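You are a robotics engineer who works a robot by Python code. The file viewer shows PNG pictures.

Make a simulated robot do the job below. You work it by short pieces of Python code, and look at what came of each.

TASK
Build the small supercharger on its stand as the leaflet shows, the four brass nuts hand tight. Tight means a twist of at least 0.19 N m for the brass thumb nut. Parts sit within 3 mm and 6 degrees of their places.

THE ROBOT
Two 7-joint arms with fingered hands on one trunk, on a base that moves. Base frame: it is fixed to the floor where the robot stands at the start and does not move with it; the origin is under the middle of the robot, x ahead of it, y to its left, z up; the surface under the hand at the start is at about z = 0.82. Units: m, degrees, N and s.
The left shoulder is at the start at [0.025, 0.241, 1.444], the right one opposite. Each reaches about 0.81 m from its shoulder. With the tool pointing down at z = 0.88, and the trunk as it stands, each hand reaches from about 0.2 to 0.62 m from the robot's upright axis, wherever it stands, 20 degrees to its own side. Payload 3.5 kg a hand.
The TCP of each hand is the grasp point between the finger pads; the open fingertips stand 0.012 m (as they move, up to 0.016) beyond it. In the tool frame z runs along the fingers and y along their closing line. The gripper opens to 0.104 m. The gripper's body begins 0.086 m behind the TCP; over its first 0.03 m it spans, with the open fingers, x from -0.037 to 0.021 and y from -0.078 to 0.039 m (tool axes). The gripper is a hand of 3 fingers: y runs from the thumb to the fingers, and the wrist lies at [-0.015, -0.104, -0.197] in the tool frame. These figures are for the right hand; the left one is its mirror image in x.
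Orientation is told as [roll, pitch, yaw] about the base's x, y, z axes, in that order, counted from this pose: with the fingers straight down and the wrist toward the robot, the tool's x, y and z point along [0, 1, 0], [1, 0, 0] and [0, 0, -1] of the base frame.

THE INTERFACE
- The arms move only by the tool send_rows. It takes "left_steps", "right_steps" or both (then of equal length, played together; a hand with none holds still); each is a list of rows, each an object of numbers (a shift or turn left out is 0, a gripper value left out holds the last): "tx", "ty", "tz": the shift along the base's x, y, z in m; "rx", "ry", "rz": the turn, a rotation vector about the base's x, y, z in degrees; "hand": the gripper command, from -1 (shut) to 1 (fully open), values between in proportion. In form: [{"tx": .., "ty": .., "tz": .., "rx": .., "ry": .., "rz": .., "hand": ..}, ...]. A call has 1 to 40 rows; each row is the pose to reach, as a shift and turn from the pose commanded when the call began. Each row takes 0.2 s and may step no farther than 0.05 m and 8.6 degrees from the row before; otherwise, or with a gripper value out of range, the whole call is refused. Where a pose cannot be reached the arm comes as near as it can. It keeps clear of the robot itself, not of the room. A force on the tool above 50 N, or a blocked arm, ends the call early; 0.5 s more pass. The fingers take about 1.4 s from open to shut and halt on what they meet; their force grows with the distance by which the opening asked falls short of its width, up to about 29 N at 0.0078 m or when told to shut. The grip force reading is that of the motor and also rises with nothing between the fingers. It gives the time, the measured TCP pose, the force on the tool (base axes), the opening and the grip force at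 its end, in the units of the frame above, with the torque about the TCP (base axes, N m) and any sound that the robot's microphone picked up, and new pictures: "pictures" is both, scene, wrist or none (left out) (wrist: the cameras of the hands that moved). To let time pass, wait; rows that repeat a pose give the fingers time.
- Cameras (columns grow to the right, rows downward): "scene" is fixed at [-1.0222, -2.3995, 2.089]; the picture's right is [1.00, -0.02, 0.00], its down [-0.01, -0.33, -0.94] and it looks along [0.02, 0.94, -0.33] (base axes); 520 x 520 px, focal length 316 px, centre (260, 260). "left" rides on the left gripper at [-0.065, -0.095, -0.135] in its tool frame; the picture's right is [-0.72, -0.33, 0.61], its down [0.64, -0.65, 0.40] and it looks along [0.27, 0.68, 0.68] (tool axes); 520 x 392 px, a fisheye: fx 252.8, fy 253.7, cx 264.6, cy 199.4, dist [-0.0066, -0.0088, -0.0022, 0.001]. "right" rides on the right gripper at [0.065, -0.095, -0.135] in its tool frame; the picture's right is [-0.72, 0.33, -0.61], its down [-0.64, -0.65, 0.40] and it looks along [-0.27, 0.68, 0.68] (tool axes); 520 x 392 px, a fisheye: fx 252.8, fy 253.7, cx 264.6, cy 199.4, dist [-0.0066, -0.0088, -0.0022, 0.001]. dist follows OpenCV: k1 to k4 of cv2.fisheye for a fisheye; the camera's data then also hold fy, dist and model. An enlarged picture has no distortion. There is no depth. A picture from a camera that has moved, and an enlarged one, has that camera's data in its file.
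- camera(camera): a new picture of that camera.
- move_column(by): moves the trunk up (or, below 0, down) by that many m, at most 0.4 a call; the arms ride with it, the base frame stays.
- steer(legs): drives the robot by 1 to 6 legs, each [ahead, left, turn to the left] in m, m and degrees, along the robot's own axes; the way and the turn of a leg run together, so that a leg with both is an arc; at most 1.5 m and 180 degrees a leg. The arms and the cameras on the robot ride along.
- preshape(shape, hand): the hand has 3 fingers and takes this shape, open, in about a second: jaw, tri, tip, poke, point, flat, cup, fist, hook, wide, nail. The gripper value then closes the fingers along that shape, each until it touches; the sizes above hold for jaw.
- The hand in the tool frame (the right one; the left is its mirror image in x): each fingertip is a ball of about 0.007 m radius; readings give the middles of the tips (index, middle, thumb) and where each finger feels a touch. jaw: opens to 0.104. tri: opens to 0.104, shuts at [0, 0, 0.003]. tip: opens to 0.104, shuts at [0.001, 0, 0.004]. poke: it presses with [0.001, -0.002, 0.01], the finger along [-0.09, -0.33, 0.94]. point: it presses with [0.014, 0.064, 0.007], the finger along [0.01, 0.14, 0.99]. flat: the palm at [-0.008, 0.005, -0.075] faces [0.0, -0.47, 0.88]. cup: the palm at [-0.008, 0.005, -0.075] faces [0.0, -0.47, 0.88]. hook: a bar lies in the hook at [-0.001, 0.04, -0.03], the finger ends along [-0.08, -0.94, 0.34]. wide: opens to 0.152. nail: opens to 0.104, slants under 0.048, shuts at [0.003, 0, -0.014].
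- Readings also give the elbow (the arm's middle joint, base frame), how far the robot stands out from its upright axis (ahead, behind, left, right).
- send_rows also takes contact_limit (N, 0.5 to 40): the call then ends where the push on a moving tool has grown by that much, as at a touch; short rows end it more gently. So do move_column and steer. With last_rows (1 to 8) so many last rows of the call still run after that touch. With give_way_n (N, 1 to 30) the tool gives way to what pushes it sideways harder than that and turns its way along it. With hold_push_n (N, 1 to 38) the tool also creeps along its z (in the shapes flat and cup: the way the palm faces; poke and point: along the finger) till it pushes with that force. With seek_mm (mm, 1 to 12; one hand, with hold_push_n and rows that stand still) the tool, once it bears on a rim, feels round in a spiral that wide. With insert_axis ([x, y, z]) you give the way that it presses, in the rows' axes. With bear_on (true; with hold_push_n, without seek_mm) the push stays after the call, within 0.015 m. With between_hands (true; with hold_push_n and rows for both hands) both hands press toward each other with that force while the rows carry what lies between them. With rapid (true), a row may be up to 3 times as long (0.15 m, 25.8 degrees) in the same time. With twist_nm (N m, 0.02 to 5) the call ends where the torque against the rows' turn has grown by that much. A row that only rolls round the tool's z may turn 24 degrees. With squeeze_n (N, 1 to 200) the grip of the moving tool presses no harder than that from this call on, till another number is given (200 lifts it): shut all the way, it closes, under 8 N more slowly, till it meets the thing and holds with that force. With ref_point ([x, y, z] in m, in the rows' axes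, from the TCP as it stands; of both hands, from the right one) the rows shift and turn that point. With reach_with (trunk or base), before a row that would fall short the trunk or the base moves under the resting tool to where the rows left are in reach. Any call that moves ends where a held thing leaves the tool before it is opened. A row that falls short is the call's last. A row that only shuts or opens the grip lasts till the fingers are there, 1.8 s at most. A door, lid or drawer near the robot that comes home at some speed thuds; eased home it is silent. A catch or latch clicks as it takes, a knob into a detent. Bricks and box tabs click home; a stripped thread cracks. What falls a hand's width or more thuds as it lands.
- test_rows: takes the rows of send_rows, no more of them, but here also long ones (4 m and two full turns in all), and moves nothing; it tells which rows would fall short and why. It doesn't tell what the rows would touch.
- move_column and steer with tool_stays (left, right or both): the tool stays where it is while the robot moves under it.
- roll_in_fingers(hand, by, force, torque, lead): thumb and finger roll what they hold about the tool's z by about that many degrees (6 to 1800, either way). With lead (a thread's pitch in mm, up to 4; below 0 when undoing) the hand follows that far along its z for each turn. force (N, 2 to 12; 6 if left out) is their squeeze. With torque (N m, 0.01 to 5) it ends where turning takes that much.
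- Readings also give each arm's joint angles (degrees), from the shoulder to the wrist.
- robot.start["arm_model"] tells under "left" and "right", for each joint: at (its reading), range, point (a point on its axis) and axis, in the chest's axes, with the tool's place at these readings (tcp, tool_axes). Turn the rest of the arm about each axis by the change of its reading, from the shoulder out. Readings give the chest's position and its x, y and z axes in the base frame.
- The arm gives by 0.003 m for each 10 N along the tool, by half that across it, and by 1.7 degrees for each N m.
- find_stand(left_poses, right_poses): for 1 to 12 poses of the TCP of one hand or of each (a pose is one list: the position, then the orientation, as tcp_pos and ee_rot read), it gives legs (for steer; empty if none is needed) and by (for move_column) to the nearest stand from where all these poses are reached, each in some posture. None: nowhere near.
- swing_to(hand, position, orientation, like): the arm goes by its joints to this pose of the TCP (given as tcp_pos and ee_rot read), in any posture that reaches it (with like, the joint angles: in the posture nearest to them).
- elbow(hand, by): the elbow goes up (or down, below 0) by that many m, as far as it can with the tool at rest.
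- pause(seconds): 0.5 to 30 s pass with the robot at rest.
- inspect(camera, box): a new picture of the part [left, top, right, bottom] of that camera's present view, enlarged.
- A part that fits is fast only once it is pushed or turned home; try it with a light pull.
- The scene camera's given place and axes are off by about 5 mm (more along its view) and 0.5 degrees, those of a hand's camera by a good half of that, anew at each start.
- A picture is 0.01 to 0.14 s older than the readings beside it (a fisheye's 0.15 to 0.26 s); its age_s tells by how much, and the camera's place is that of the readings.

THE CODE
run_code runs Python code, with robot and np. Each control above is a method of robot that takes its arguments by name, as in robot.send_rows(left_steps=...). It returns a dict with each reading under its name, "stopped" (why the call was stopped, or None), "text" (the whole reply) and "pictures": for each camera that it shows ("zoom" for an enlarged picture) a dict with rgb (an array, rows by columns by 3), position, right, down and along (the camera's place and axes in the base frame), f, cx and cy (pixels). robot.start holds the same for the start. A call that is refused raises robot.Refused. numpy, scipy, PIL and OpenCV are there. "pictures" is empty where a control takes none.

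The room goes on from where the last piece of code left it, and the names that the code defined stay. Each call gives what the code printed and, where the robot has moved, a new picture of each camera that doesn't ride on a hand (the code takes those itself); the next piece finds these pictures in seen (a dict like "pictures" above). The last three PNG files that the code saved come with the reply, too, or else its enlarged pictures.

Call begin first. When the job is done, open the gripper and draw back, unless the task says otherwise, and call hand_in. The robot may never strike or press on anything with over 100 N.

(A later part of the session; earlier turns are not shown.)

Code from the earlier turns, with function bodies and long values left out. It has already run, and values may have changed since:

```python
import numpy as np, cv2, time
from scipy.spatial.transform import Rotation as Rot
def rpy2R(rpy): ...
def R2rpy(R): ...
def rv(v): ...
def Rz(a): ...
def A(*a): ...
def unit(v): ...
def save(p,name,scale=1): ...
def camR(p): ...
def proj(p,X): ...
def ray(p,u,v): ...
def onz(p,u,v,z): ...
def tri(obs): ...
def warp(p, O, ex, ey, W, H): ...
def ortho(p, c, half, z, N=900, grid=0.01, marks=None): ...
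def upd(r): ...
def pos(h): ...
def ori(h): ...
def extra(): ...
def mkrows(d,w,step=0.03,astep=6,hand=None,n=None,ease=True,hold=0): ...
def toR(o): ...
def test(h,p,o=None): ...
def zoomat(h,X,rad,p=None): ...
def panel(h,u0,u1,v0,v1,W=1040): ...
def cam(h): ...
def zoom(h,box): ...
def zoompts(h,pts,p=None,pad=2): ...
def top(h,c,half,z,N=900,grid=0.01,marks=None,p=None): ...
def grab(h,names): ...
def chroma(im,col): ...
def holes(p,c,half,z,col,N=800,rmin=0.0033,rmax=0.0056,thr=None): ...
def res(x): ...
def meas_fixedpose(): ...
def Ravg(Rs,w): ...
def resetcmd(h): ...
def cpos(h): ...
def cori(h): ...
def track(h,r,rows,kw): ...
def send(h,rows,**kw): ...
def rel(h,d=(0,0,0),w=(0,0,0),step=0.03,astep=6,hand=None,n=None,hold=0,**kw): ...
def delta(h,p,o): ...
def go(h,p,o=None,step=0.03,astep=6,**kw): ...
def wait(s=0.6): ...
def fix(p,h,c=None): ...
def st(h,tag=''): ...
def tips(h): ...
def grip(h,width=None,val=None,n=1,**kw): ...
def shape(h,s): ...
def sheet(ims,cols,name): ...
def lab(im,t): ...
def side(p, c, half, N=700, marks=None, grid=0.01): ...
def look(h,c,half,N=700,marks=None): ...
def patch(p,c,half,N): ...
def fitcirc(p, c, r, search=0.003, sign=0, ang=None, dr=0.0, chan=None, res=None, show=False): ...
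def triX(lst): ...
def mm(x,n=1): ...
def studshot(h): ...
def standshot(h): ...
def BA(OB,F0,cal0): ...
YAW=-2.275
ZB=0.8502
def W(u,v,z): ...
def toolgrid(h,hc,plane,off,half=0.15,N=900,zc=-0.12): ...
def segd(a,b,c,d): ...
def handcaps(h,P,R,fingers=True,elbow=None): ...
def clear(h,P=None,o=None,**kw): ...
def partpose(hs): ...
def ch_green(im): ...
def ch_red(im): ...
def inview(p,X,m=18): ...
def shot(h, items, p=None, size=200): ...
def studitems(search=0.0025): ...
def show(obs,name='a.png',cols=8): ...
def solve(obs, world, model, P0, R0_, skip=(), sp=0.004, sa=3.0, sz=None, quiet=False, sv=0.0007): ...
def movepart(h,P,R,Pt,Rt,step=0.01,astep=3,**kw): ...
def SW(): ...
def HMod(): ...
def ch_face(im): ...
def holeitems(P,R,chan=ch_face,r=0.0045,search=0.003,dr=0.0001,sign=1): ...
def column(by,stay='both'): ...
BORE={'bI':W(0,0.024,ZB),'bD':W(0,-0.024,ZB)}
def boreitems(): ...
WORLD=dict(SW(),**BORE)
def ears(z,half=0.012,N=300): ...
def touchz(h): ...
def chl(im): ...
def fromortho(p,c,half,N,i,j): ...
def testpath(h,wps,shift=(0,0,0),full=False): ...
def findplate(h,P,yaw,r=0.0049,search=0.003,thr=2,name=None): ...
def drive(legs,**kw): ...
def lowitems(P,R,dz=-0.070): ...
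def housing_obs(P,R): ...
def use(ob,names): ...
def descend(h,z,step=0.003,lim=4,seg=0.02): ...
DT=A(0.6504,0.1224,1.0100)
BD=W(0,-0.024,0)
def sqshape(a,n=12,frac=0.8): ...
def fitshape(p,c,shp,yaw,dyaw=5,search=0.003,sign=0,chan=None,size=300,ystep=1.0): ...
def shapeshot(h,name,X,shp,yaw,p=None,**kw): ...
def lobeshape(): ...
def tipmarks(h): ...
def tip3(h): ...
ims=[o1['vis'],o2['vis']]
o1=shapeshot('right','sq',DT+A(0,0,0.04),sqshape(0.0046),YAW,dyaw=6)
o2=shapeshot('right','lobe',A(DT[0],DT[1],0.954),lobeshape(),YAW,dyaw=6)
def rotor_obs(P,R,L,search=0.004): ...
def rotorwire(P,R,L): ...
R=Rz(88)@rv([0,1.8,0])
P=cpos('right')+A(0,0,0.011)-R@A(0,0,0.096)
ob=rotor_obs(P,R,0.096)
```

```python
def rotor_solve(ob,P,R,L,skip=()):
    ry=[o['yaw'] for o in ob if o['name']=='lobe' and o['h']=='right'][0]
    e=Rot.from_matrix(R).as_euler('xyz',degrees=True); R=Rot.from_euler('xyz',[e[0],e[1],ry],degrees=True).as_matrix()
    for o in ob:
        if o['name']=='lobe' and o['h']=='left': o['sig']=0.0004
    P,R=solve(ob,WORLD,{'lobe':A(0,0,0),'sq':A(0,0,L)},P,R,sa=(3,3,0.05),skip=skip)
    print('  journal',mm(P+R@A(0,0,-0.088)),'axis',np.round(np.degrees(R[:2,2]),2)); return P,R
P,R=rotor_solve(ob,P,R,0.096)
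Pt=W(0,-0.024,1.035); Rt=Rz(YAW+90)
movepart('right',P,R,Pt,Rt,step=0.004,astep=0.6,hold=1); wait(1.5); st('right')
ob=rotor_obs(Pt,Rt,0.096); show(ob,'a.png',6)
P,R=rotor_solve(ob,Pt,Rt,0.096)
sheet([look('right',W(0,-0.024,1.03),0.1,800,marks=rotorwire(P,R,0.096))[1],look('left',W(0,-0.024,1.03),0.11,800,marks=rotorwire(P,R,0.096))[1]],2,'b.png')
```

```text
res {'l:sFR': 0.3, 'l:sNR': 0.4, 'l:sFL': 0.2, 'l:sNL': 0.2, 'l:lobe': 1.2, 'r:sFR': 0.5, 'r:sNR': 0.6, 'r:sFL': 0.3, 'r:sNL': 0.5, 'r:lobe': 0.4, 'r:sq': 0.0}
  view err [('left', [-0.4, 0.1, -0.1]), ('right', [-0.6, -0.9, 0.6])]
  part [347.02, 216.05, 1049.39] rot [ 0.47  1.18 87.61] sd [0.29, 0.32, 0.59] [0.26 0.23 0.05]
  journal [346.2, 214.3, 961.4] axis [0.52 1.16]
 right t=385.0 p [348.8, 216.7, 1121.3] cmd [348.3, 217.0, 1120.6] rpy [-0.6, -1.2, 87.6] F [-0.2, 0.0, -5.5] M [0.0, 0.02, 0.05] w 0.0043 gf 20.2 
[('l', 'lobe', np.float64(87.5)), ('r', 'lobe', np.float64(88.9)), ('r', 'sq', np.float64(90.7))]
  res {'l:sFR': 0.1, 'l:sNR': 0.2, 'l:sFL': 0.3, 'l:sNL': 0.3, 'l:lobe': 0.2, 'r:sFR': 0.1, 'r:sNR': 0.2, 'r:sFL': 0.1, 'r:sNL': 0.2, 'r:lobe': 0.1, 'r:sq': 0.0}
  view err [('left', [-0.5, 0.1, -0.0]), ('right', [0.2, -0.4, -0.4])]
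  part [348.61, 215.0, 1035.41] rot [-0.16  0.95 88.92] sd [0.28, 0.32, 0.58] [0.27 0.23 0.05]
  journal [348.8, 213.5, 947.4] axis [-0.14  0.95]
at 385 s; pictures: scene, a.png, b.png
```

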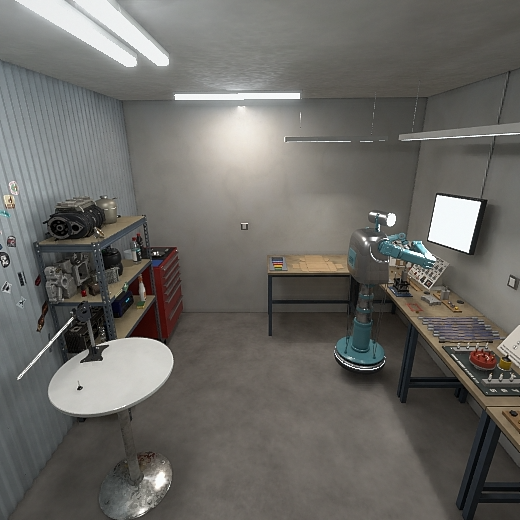

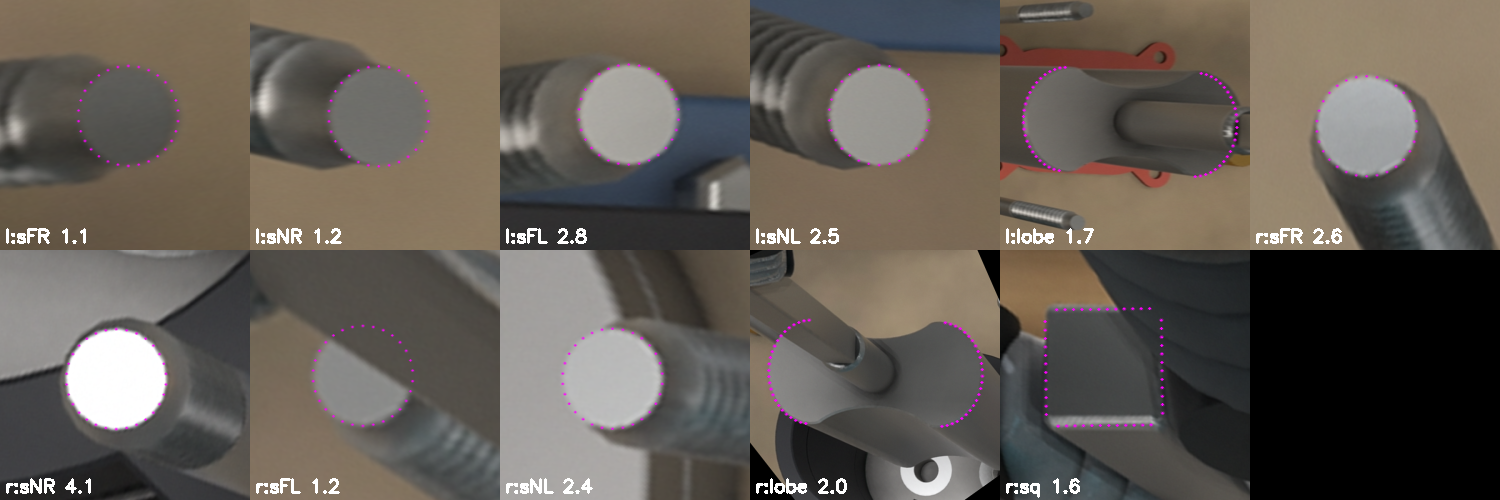

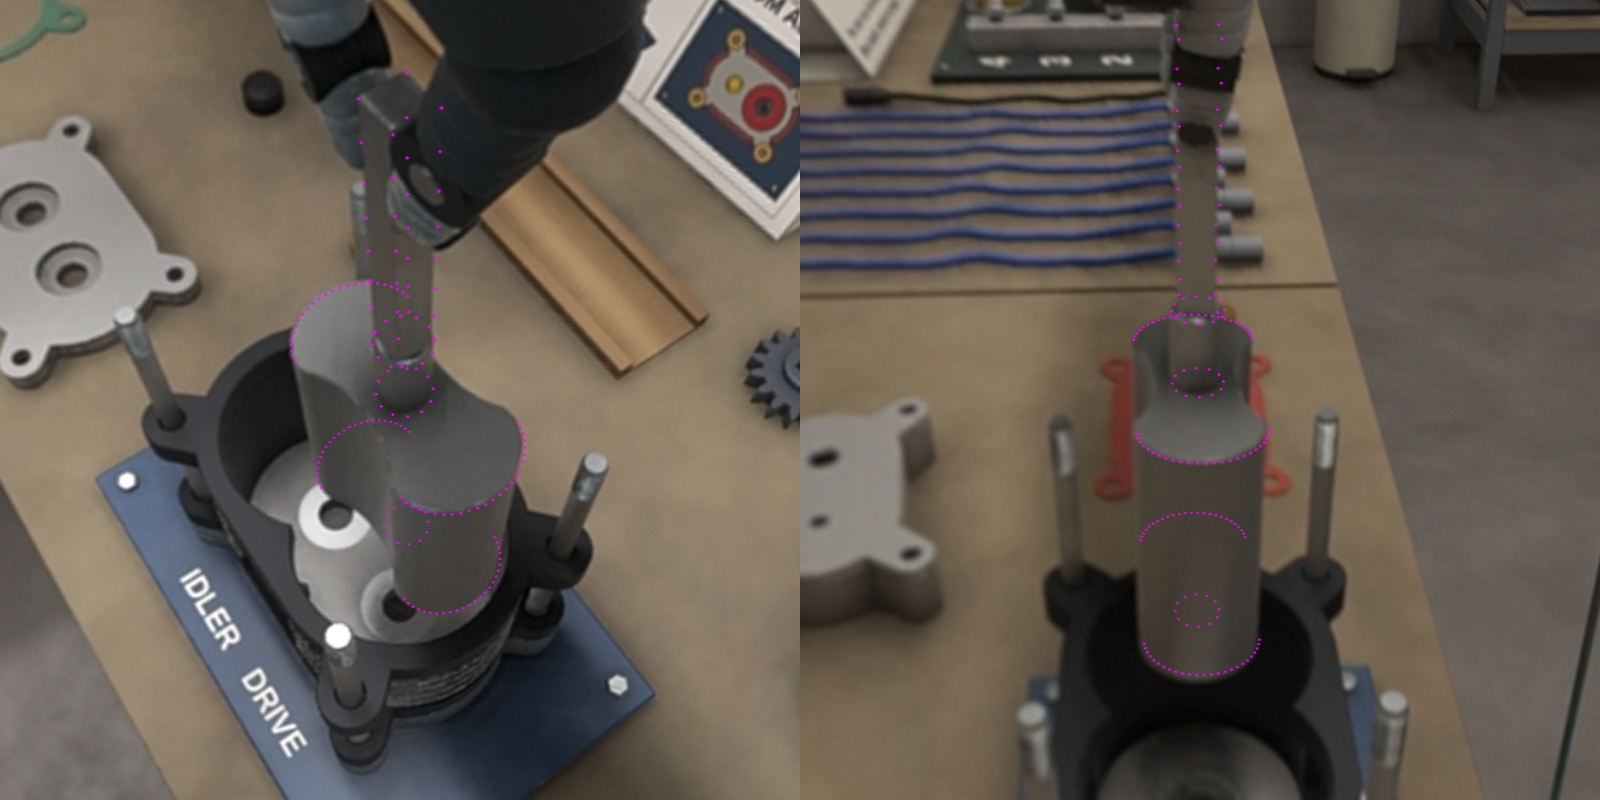

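```python
Pt=W(0,-0.024,1.02)
movepart('right',P,R,Pt,Rt,step=0.004,astep=0.6,hold=1); wait(1.0); st('right')
ob=rotor_obs(Pt,Rt,0.096); P,R=rotor_solve(ob,Pt,Rt,0.096)
j=P+R@A(0,0,-0.088); d=W(0,-0.024,0)-j; d[2]=0; print(mm(d))
rel('right',d+A(0,0,-0.004),step=0.002)
ztcp=cpos('right')[2]-(P[2]-0.004)  # TCP above lobe top
descend('right',0.947+ztcp,lim=3); wait(1)
Pt=W(0,-0.024,0.947); ob=rotor_obs(Pt,Rt,0.096); show(ob,'a.png',6); P,R=rotor_solve(ob,Pt,Rt,0.096)
sheet([look('right',W(0,-0.024,0.96),0.09,800,marks=rotorwire(P,R,0.096))[1],look('left',W(0,-0.024,0.94),0.09,800,marks=rotorwire(P,R,0.096))[1]],2,'b.png')
```

```text
right t=387.3 p [348.3, 216.5, 1104.9] cmd [347.9, 216.4, 1105.2] rpy [-0.4, -2.2, 86.5] F [0.3, 0.6, -6.1] M [0.02, -0.03, -0.01] w 0.0043 gf 19.5 
[('l', 'lobe', np.float64(87.9)), ('r', 'lobe', np.float64(87.9)), ('r', 'sq', np.float64(90.7))]
  res {'l:sFR': 0.1, 'l:sNR': 0.1, 'l:sFL': 0.3, 'l:sNL': 0.2, 'l:lobe': 0.3, 'r:sFR': 0.7, 'r:sNR': 0.3, 'r:sFL': 3.7, 'r:sNL': 1.7, 'r:lobe': 0.1, 'r:sq': 0.0}
  view err [('left', [-0.5, 0.1, -0.0]), ('right', [0.4, -0.3, 0.9])]
  part [348.23, 214.94, 1020.62] rot [-4.200e-01  7.000e-02  8.792e+01] sd [0.29, 0.32, 0.58] [0.27 0.23 0.05]
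  journal [348.9, 214.8, 932.6] axis [-0.42  0.09]
[-0.9, 1.1, 0.0]
 right t=390.0 p [346.8, 217.7, 1080.8] cmd [347.0, 217.6, 1081.1] rpy [-0.4, -2.2, 86.5] F [1.5, -0.5, -5.5] M [-0.02, -0.01, -0.02] w 0.0043 gf 19.7 
 right t=391.9 p [346.8, 218.3, 1062.4] cmd [347.0, 217.7, 1061.3] rpy [-0.5, -2.2, 86.5] F [0.3, 0.5, -5.5] M [-0.04, 0.02, -0.03] w 0.0043 gf 19.8 
 right t=393.6 p [347.7, 217.3, 1042.2] cmd [347.1, 217.6, 1041.4] rpy [-0.5, -2.2, 86.5] F [0.8, 0.3, -4.1] M [-0.03, 0.04, 0.0] w 0.0043 gf 20.5 
 right t=394.7 p [347.3, 217.1, 1030.8] cmd [347.1, 217.6, 1031.5] rpy [-0.4, -2.2, 86.5] F [-0.6, -0.2, -6.0] M [0.02, -0.02, 0.02] w 0.0043 gf 19.8 
[('l', 'lobe', np.float64(86.9)), ('l', 'sq', np.float64(85.1)), ('r', 'lobe', np.float64(86.1)), ('r', 'sq', np.float64(87.5))]
  res {'l:sFR': 0.7, 'l:sNR': 0.6, 'l:sFL': 0.8, 'l:sNL': 0.6, 'l:lobe': 0.9, 'l:sq': 3.7, 'r:sFR': 2.5, 'r:sNR': 1.2, 'r:sFL': 13.7, 'r:sNL': 2.5, 'r:lobe': 0.2, 'r:sq': 2.0}
  view err [('left', [-0.4, 0.3, 0.1]), ('right', [-0.1, -0.2, 0.5])]
  part [346.49, 216.72, 946.36] rot [ 0.12 -0.28 86.12] sd [0.25, 0.27, 0.24] [0.21 0.2  0.05]
  journal [346.3, 217.2, 858.4] axis [ 0.1  -0.28]
at 396 s; pictures: scene, a.png, b.png
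```

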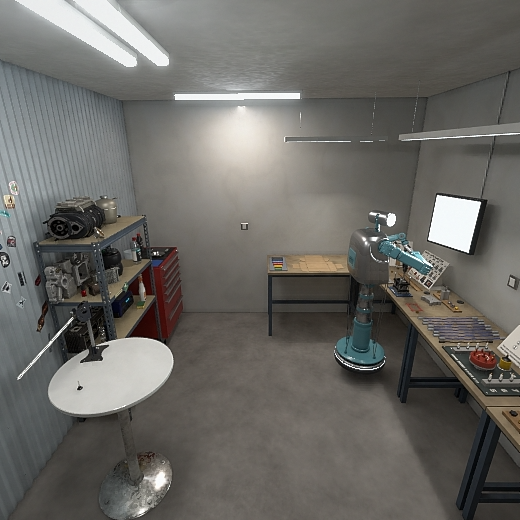

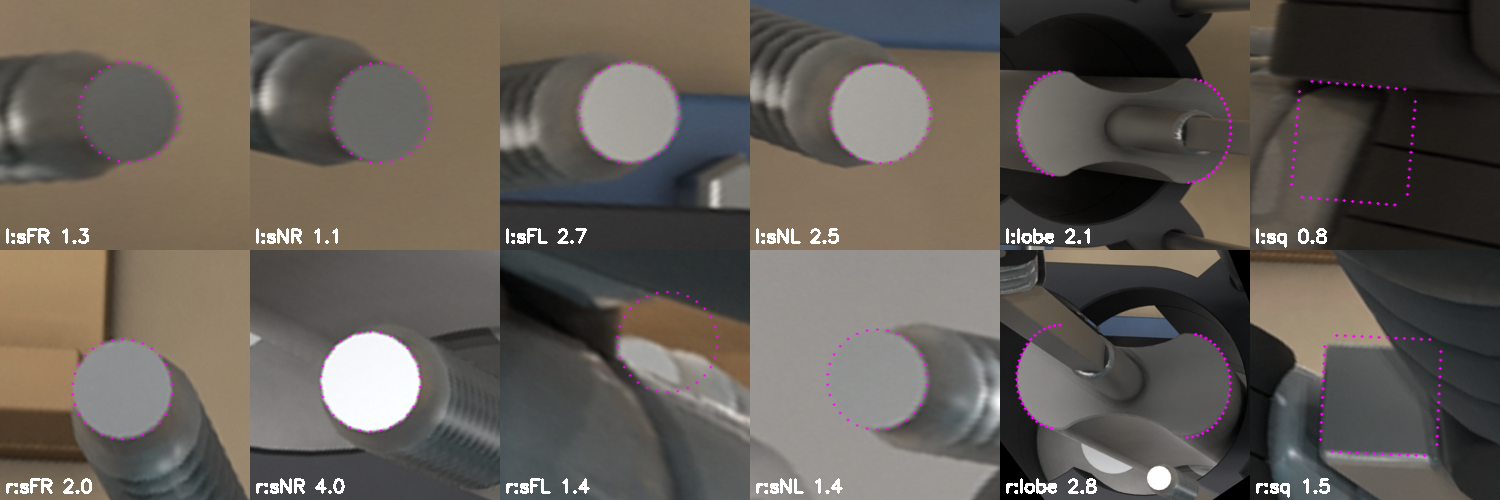

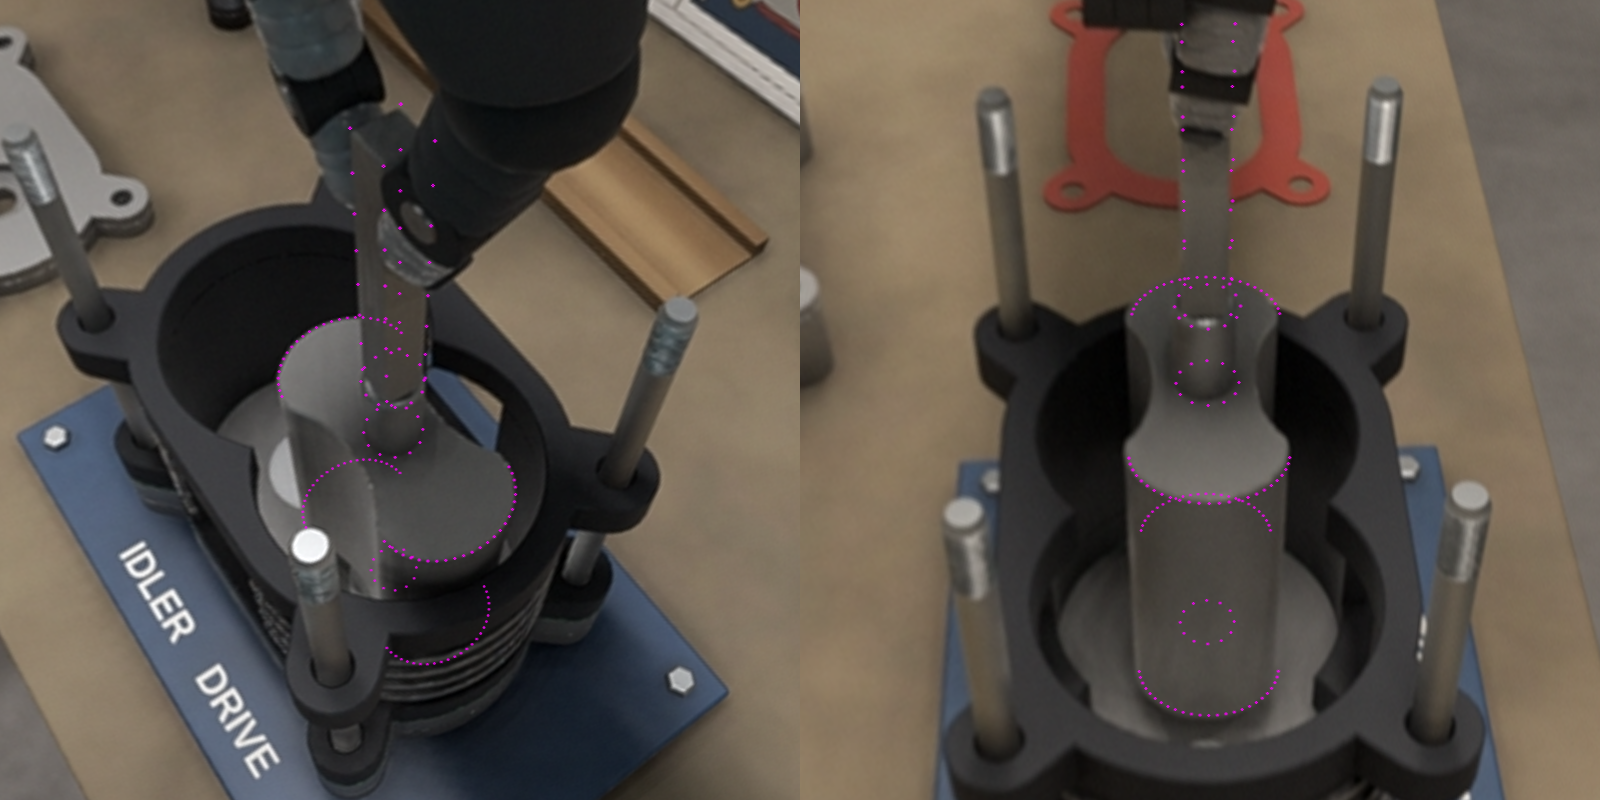

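```python
P,R=rotor_solve(ob,Pt,Rt,0.096,skip=['l:sq','r:sFL'])
j=P+R@A(0,0,-0.088); d=W(0,-0.024,0)-j; d[2]=0; print(mm(d))
rel('right',d,[0,0,1.0],hold=1)
descend('right',0.926+ztcp,step=0.0015,lim=3); wait(); st('right'); extra(); print('lobe top ~',cpos('right')[2]-ztcp)
sheet([look('right',W(0,-0.024,0.95),0.07,700)[1],look('left',W(0,-0.024,0.92),0.07,700)[1]],2,'b.png')
```

```text
res {'l:sFR': 0.1, 'l:sNR': 0.1, 'l:sFL': 0.1, 'l:sNL': 0.2, 'l:lobe': 0.0, 'r:sFR': 0.5, 'r:sNR': 0.2, 'r:sNL': 0.3, 'r:lobe': 0.0, 'r:sq': 0.0}
  view err [('left', [-0.6, 0.1, -0.1]), ('right', [0.2, -0.4, 0.6])]
  part [346.54, 216.33, 946.76] rot [ 0.38 -0.36 86.12] sd [0.29, 0.33, 0.63] [0.27 0.23 0.05]
  journal [346.0, 216.9, 858.8] axis [ 0.35 -0.39]
[2.0, -1.0, 0.0]
 right t=399.0 p [349.5, 216.8, 1021.4] cmd [349.5, 216.8, 1021.4] rpy [-0.5, -2.2, 87.4] F [0.0, 0.0, -6.2] M [0.03, -0.01, -0.04] w 0.0033 gf 20.2 STOP:stopped in row 10 (right hand): the force on the tool changed by as much as was asked; the commanded pose now lies on the row's line, as far along as the tool got
 right t=399.6 p [349.5, 216.9, 1021.4] cmd [349.5, 216.8, 1021.4] rpy [-0.5, -2.2, 87.4] F [0.3, 0.3, -5.6] M [0.07, 0.01, -0.01] w 0.0033 gf 20.3 
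   > right_touch: [[0.0012, 0.0042, 0.0045], -, [-0.0018, -0.0063, 0.0024]]
lobe top ~ 0.9368628288412515
at 400 s; pictures: scene, b.png
```

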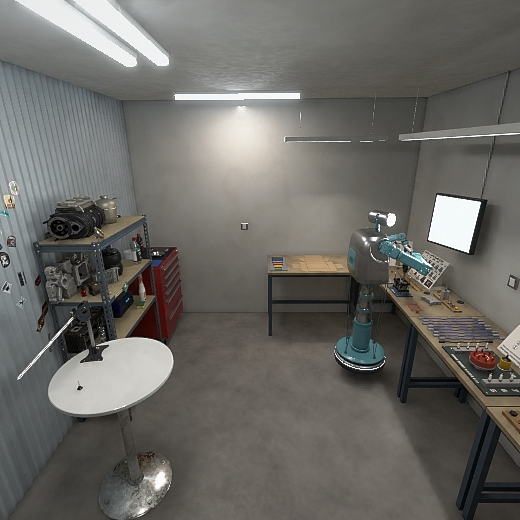

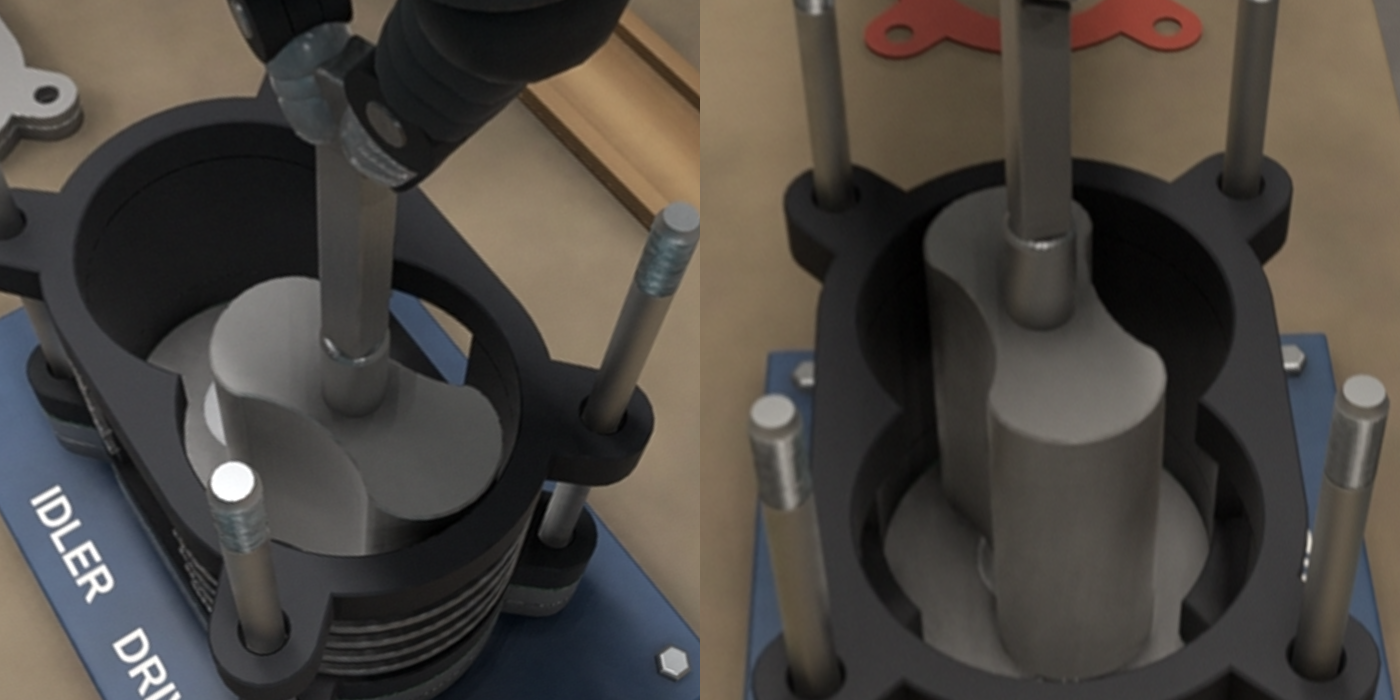

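```python
descend('right',0.926+ztcp,step=0.0012,lim=4); wait(); st('right'); extra(); print('lobe top ~',cpos('right')[2]-ztcp)
sheet([look('right',W(0,-0.024,0.95),0.07,700)[1],look('left',W(0,-0.024,0.92),0.07,700)[1]],2,'b.png')
```

```text
right t=400.8 p [349.4, 217.7, 1019.4] cmd [349.4, 217.7, 1019.4] rpy [-0.5, -2.2, 87.4] F [-0.5, -0.3, -4.6] M [0.02, -0.01, 0.01] w 0.0033 gf 20.2 STOP:stopped in row 3 (right hand): the force on the tool changed by as much as was asked; the commanded pose now lies on the row's line, as far along as the tool got
 right t=401.4 p [349.4, 217.8, 1019.4] cmd [349.4, 217.7, 1019.4] rpy [-0.5, -2.2, 87.5] F [-1.4, 0.9, -5.2] M [0.04, 0.02, 0.0] w 0.0033 gf 19.8 
   > right_touch: [[0.0014, 0.0042, 0.0038], -, [-0.0011, -0.0061, 0.0016]]
lobe top ~ 0.9348628288412515
at 401 s; pictures: scene, b.png
```

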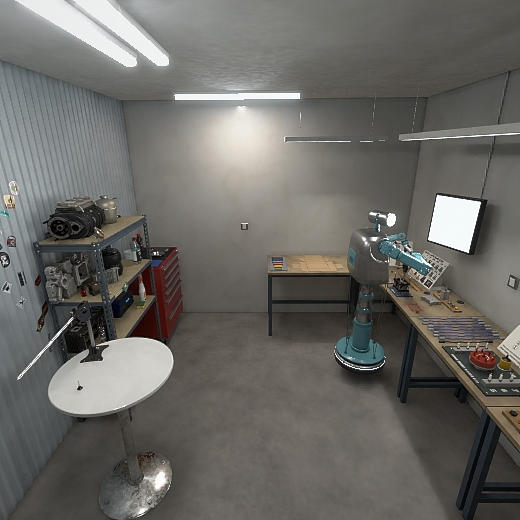

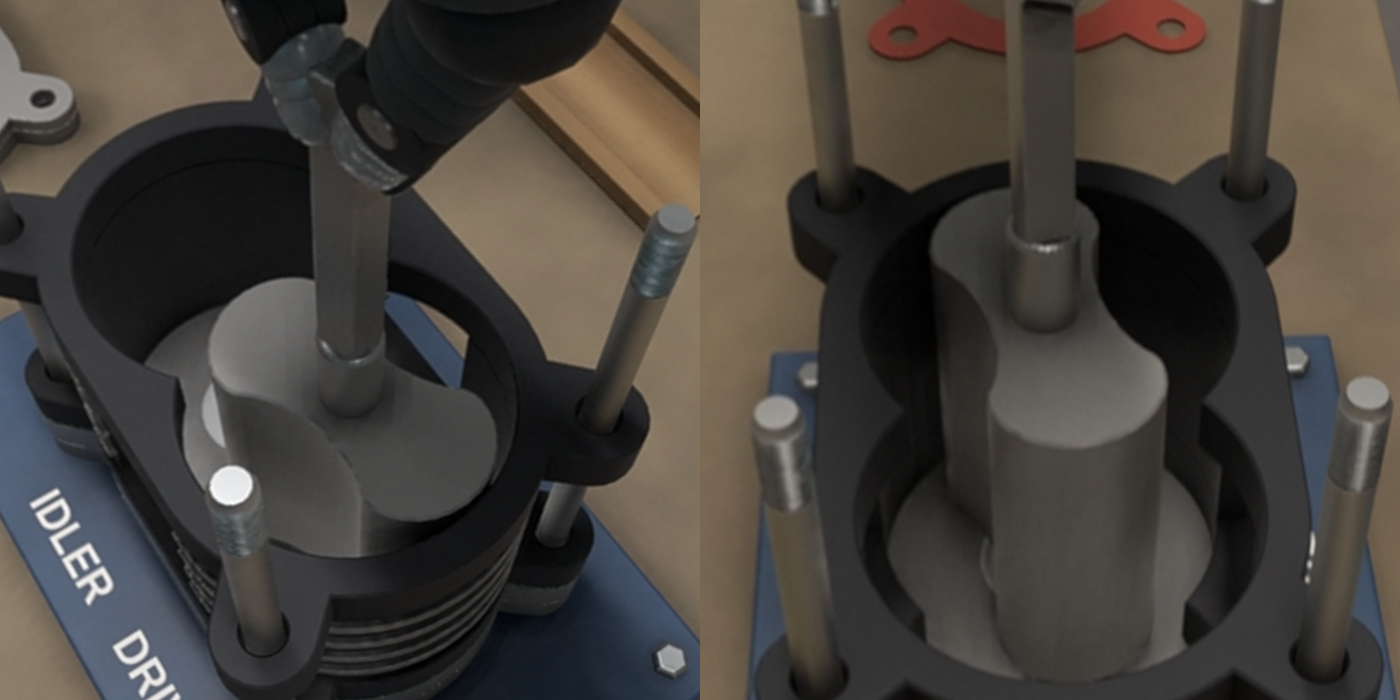

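```python
Pt=W(0,-0.024,0.936); Rg=Rz(106); ob=rotor_obs(Pt,Rg,0.096); show(ob,'a.png',6); P,R=rotor_solve(ob,Pt,Rg,0.096,skip=['l:sq','r:sFL'])
sheet([look('right',W(0,-0.024,0.96),0.09,800,marks=rotorwire(P,R,0.096))[1],look('left',W(0,-0.024,0.94),0.09,800,marks=rotorwire(P,R,0.096))[1]],2,'b.png')
save(top('left',W(0,-0.01,0),0.045,ZB,700,marks=[list(BORE['bD'][:2])+[0.0075]])[1],'c.png')
```

```text
[('l', 'lobe', np.float64(102.8)), ('l', 'sq', np.float64(103.4)), ('r', 'lobe', np.float64(105.8)), ('r', 'sq', np.float64(105.0))]
  res {'l:sFR': 0.2, 'l:sNR': 0.2, 'l:sFL': 0.4, 'l:sNL': 0.4, 'l:lobe': 1.0, 'r:sFR': 0.8, 'r:sNR': 0.1, 'r:sNL': 0.5, 'r:lobe': 0.3, 'r:sq': 0.0}
  view err [('left', [-0.4, 0.1, 0.0]), ('right', [0.6, -1.0, 1.1])]
  part [349.78, 214.97, 932.17] rot [  0.6    2.92 105.82] sd [0.31, 0.34, 0.67] [0.3  0.23 0.05]
  journal [350.1, 210.4, 844.3] axis [-0.22  2.97]
at 401 s; pictures: a.png, b.png, c.png
```

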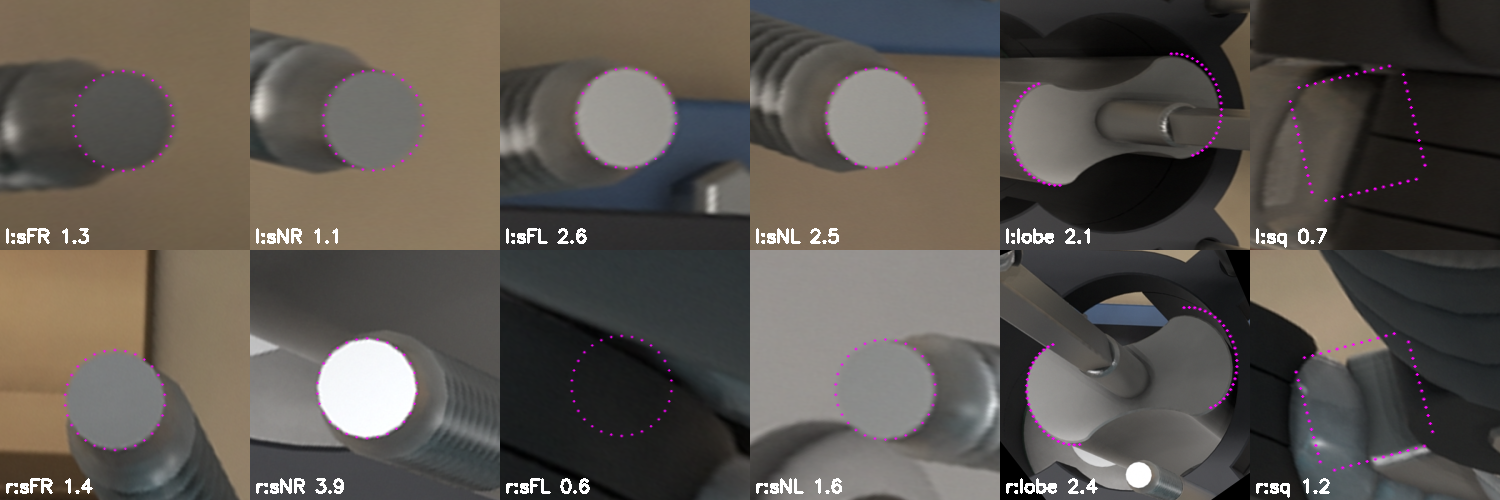

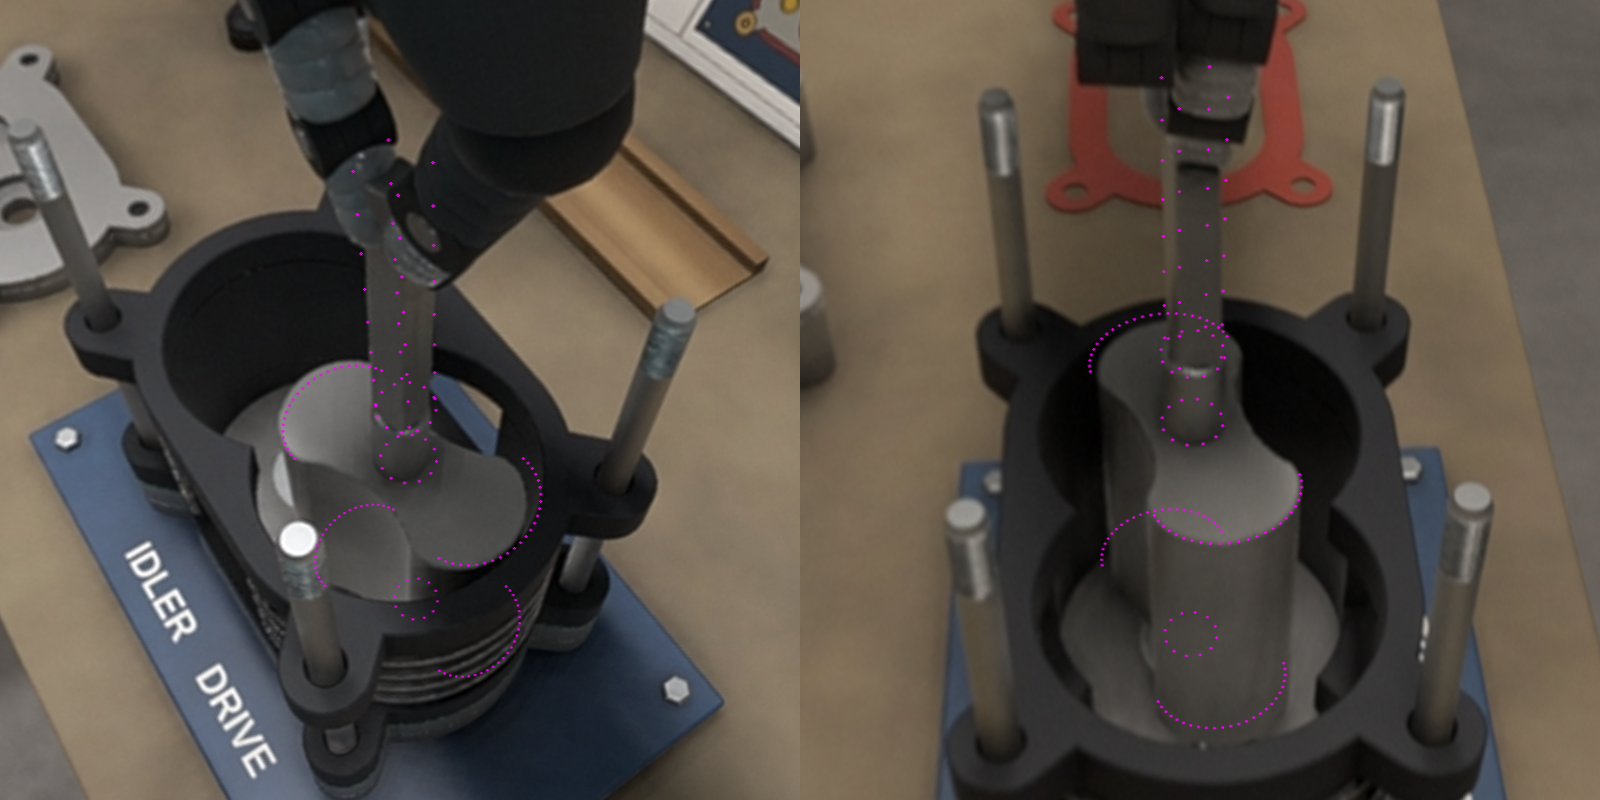

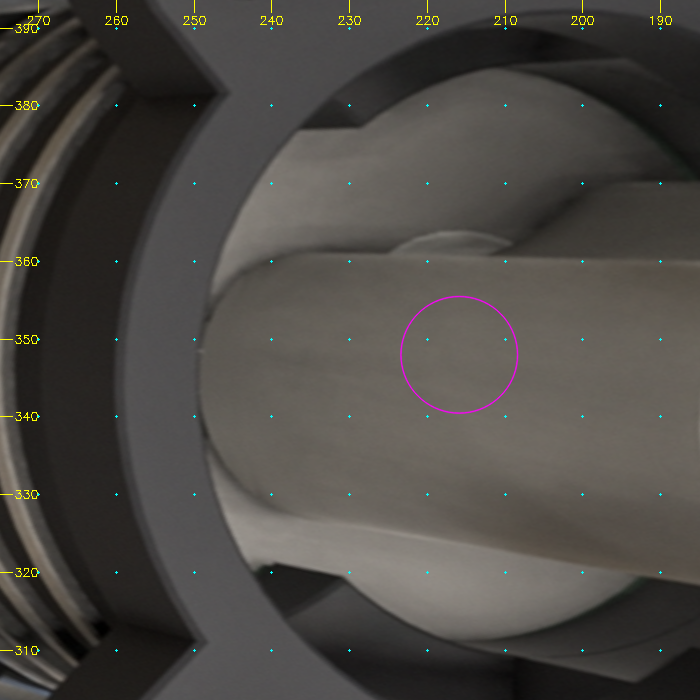

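```python
Pt=W(0,-0.024,0.930); Rg=Rz(105); ob=rotor_obs(Pt,Rg,0.096); show(ob,'a.png',6); P,R=rotor_solve(ob,Pt,Rg,0.096,skip=['l:sq','r:sFL'])
sheet([look('right',W(0,-0.024,0.96),0.09,800,marks=rotorwire(P,R,0.096))[1],look('right',cpos('right'),0.025,800,marks=rotorwire(P,R,0.096))[1]],2,'b.png')
```

```text
[('l', 'lobe', np.float64(102.6)), ('l', 'sq', np.float64(106.6)), ('r', 'lobe', np.float64(102.6)), ('r', 'sq', np.float64(102.2))]
  res {'l:sFR': 0.2, 'l:sNR': 0.3, 'l:sFL': 0.4, 'l:sNL': 0.3, 'l:lobe': 0.4, 'r:sFR': 0.6, 'r:sNR': 0.1, 'r:sNL': 0.6, 'r:lobe': 0.1, 'r:sq': 0.0}
  view err [('left', [-0.4, 0.1, 0.0]), ('right', [0.6, -1.0, 1.1])]
  part [348.83, 215.62, 932.23] rot [  0.36   0.16 102.6 ] sd [0.3, 0.34, 0.65] [0.28 0.23 0.05]
  journal [348.3, 215.3, 844.2] axis [0.32 0.23]
at 401 s; pictures: a.png, b.png
```

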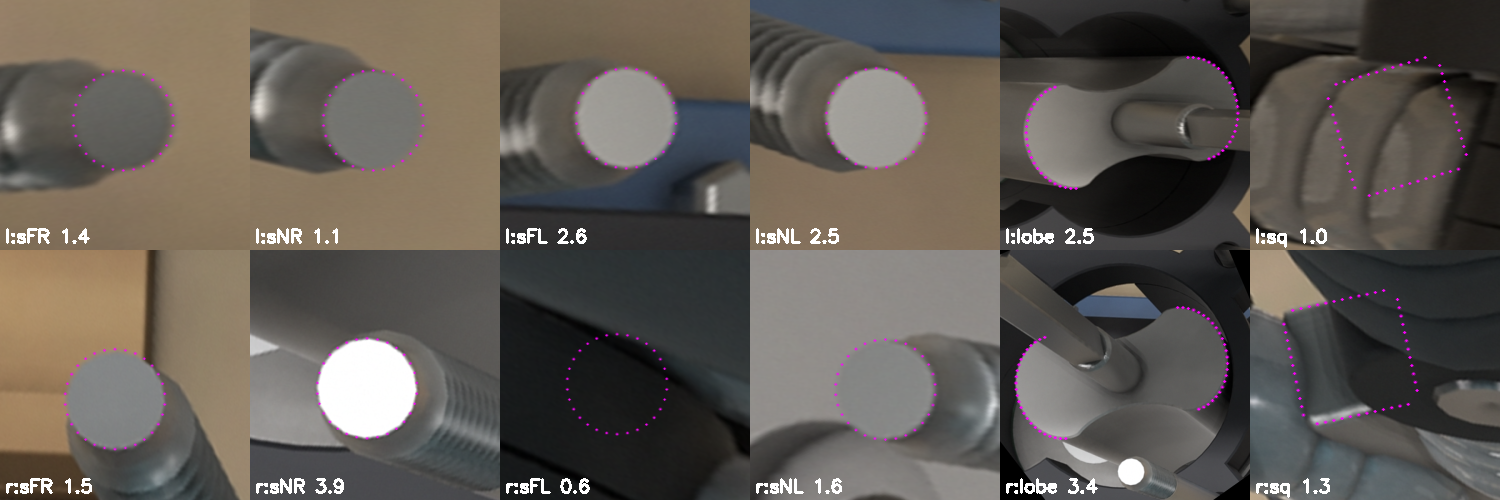

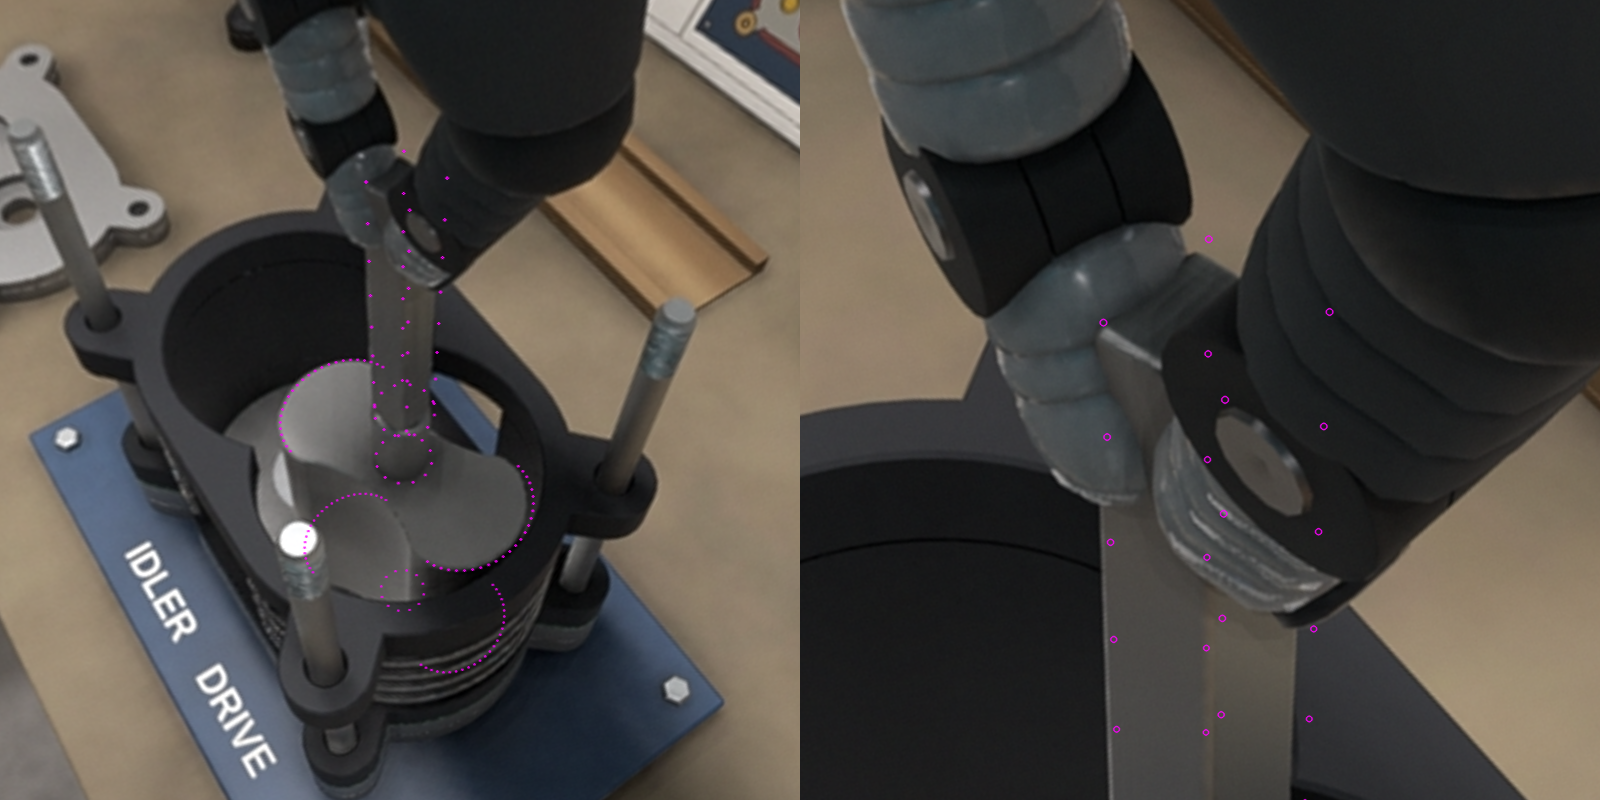

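```python
rel('right',[-0.0007,-0.0008,-0.0005],[0,0,-14.5],astep=2); wait(); st('right'); extra()
o=shapeshot('right','lobe',W(0,-0.024,0.9317),lobeshape(),88,dyaw=10); print(mm(o['Y']),o['yaw'])
grip('right',0.006,n=2,squeeze_n=4); grip('right',0.03,n=3); wait(); st('right')
rel('right',[0,0,0.03],step=0.006); wait()
Pt=W(0,-0.024,0.9317); Rg=Rz(88); o=shapeshot('right','lobe',Pt,lobeshape(),88,dyaw=10); print(mm(o['Y']),o['yaw']); Rg=Rz(o['yaw'])
ob=rotor_obs(Pt,Rg,0.096); show(ob,'a.png',6); P,R=rotor_solve(ob,Pt,Rg,0.096,skip=['r:sFL'])
sheet([look('right',W(0,-0.024,0.96),0.09,800)[1],look('left',W(0,-0.024,0.94),0.09,800)[1]],2,'b.png')
```

```text
right t=403.9 p [348.3, 216.2, 1021.3] cmd [348.7, 216.5, 1020.1] rpy [-0.2, -2.2, 73.0] F [0.3, 0.6, -4.2] M [0.05, -0.03, -0.01] w 0.0033 gf 19.9 
   > right_touch: [[0.001, 0.0038, 0.0034], -, [-0.0006, -0.0061, 0.002]]
[348.2, 216.7, 931.7] 87.6
 right t=406.4 p [348.3, 216.2, 1021.3] cmd [348.7, 216.5, 1020.1] rpy [-0.2, -1.9, 73.0] F [0.4, 0.0, 1.3] M [0.02, -0.02, 0.0] w 0.0294 gf 0.1 
[347.8, 216.1, 931.7] 88.0
[('l', 'lobe', np.float64(87.8)), ('l', 'sq', np.float64(91.0)), ('r', 'lobe', np.float64(87.8)), ('r', 'sq', np.float64(89.2))]
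  res {'l:sFR': 0.4, 'l:sNR': 0.3, 'l:sFL': 0.1, 'l:sNL': 0.2, 'l:lobe': 0.1, 'l:sq': 1.1, 'r:sFR': 0.4, 'r:sNR': 0.2, 'r:sNL': 0.2, 'r:lobe': 0.0, 'r:sq': 0.8}
  view err [('left', [-0.7, 0.0, -0.1]), ('right', [0.4, -0.5, 0.0])]
  part [348.11, 215.52, 931.88] rot [ 0.23  0.1  87.8 ] sd [0.27, 0.26, 0.24] [0.19 0.18 0.05]
  journal [347.7, 215.4, 843.9] axis [0.23 0.09]
at 408 s; pictures: scene, a.png, b.png
```

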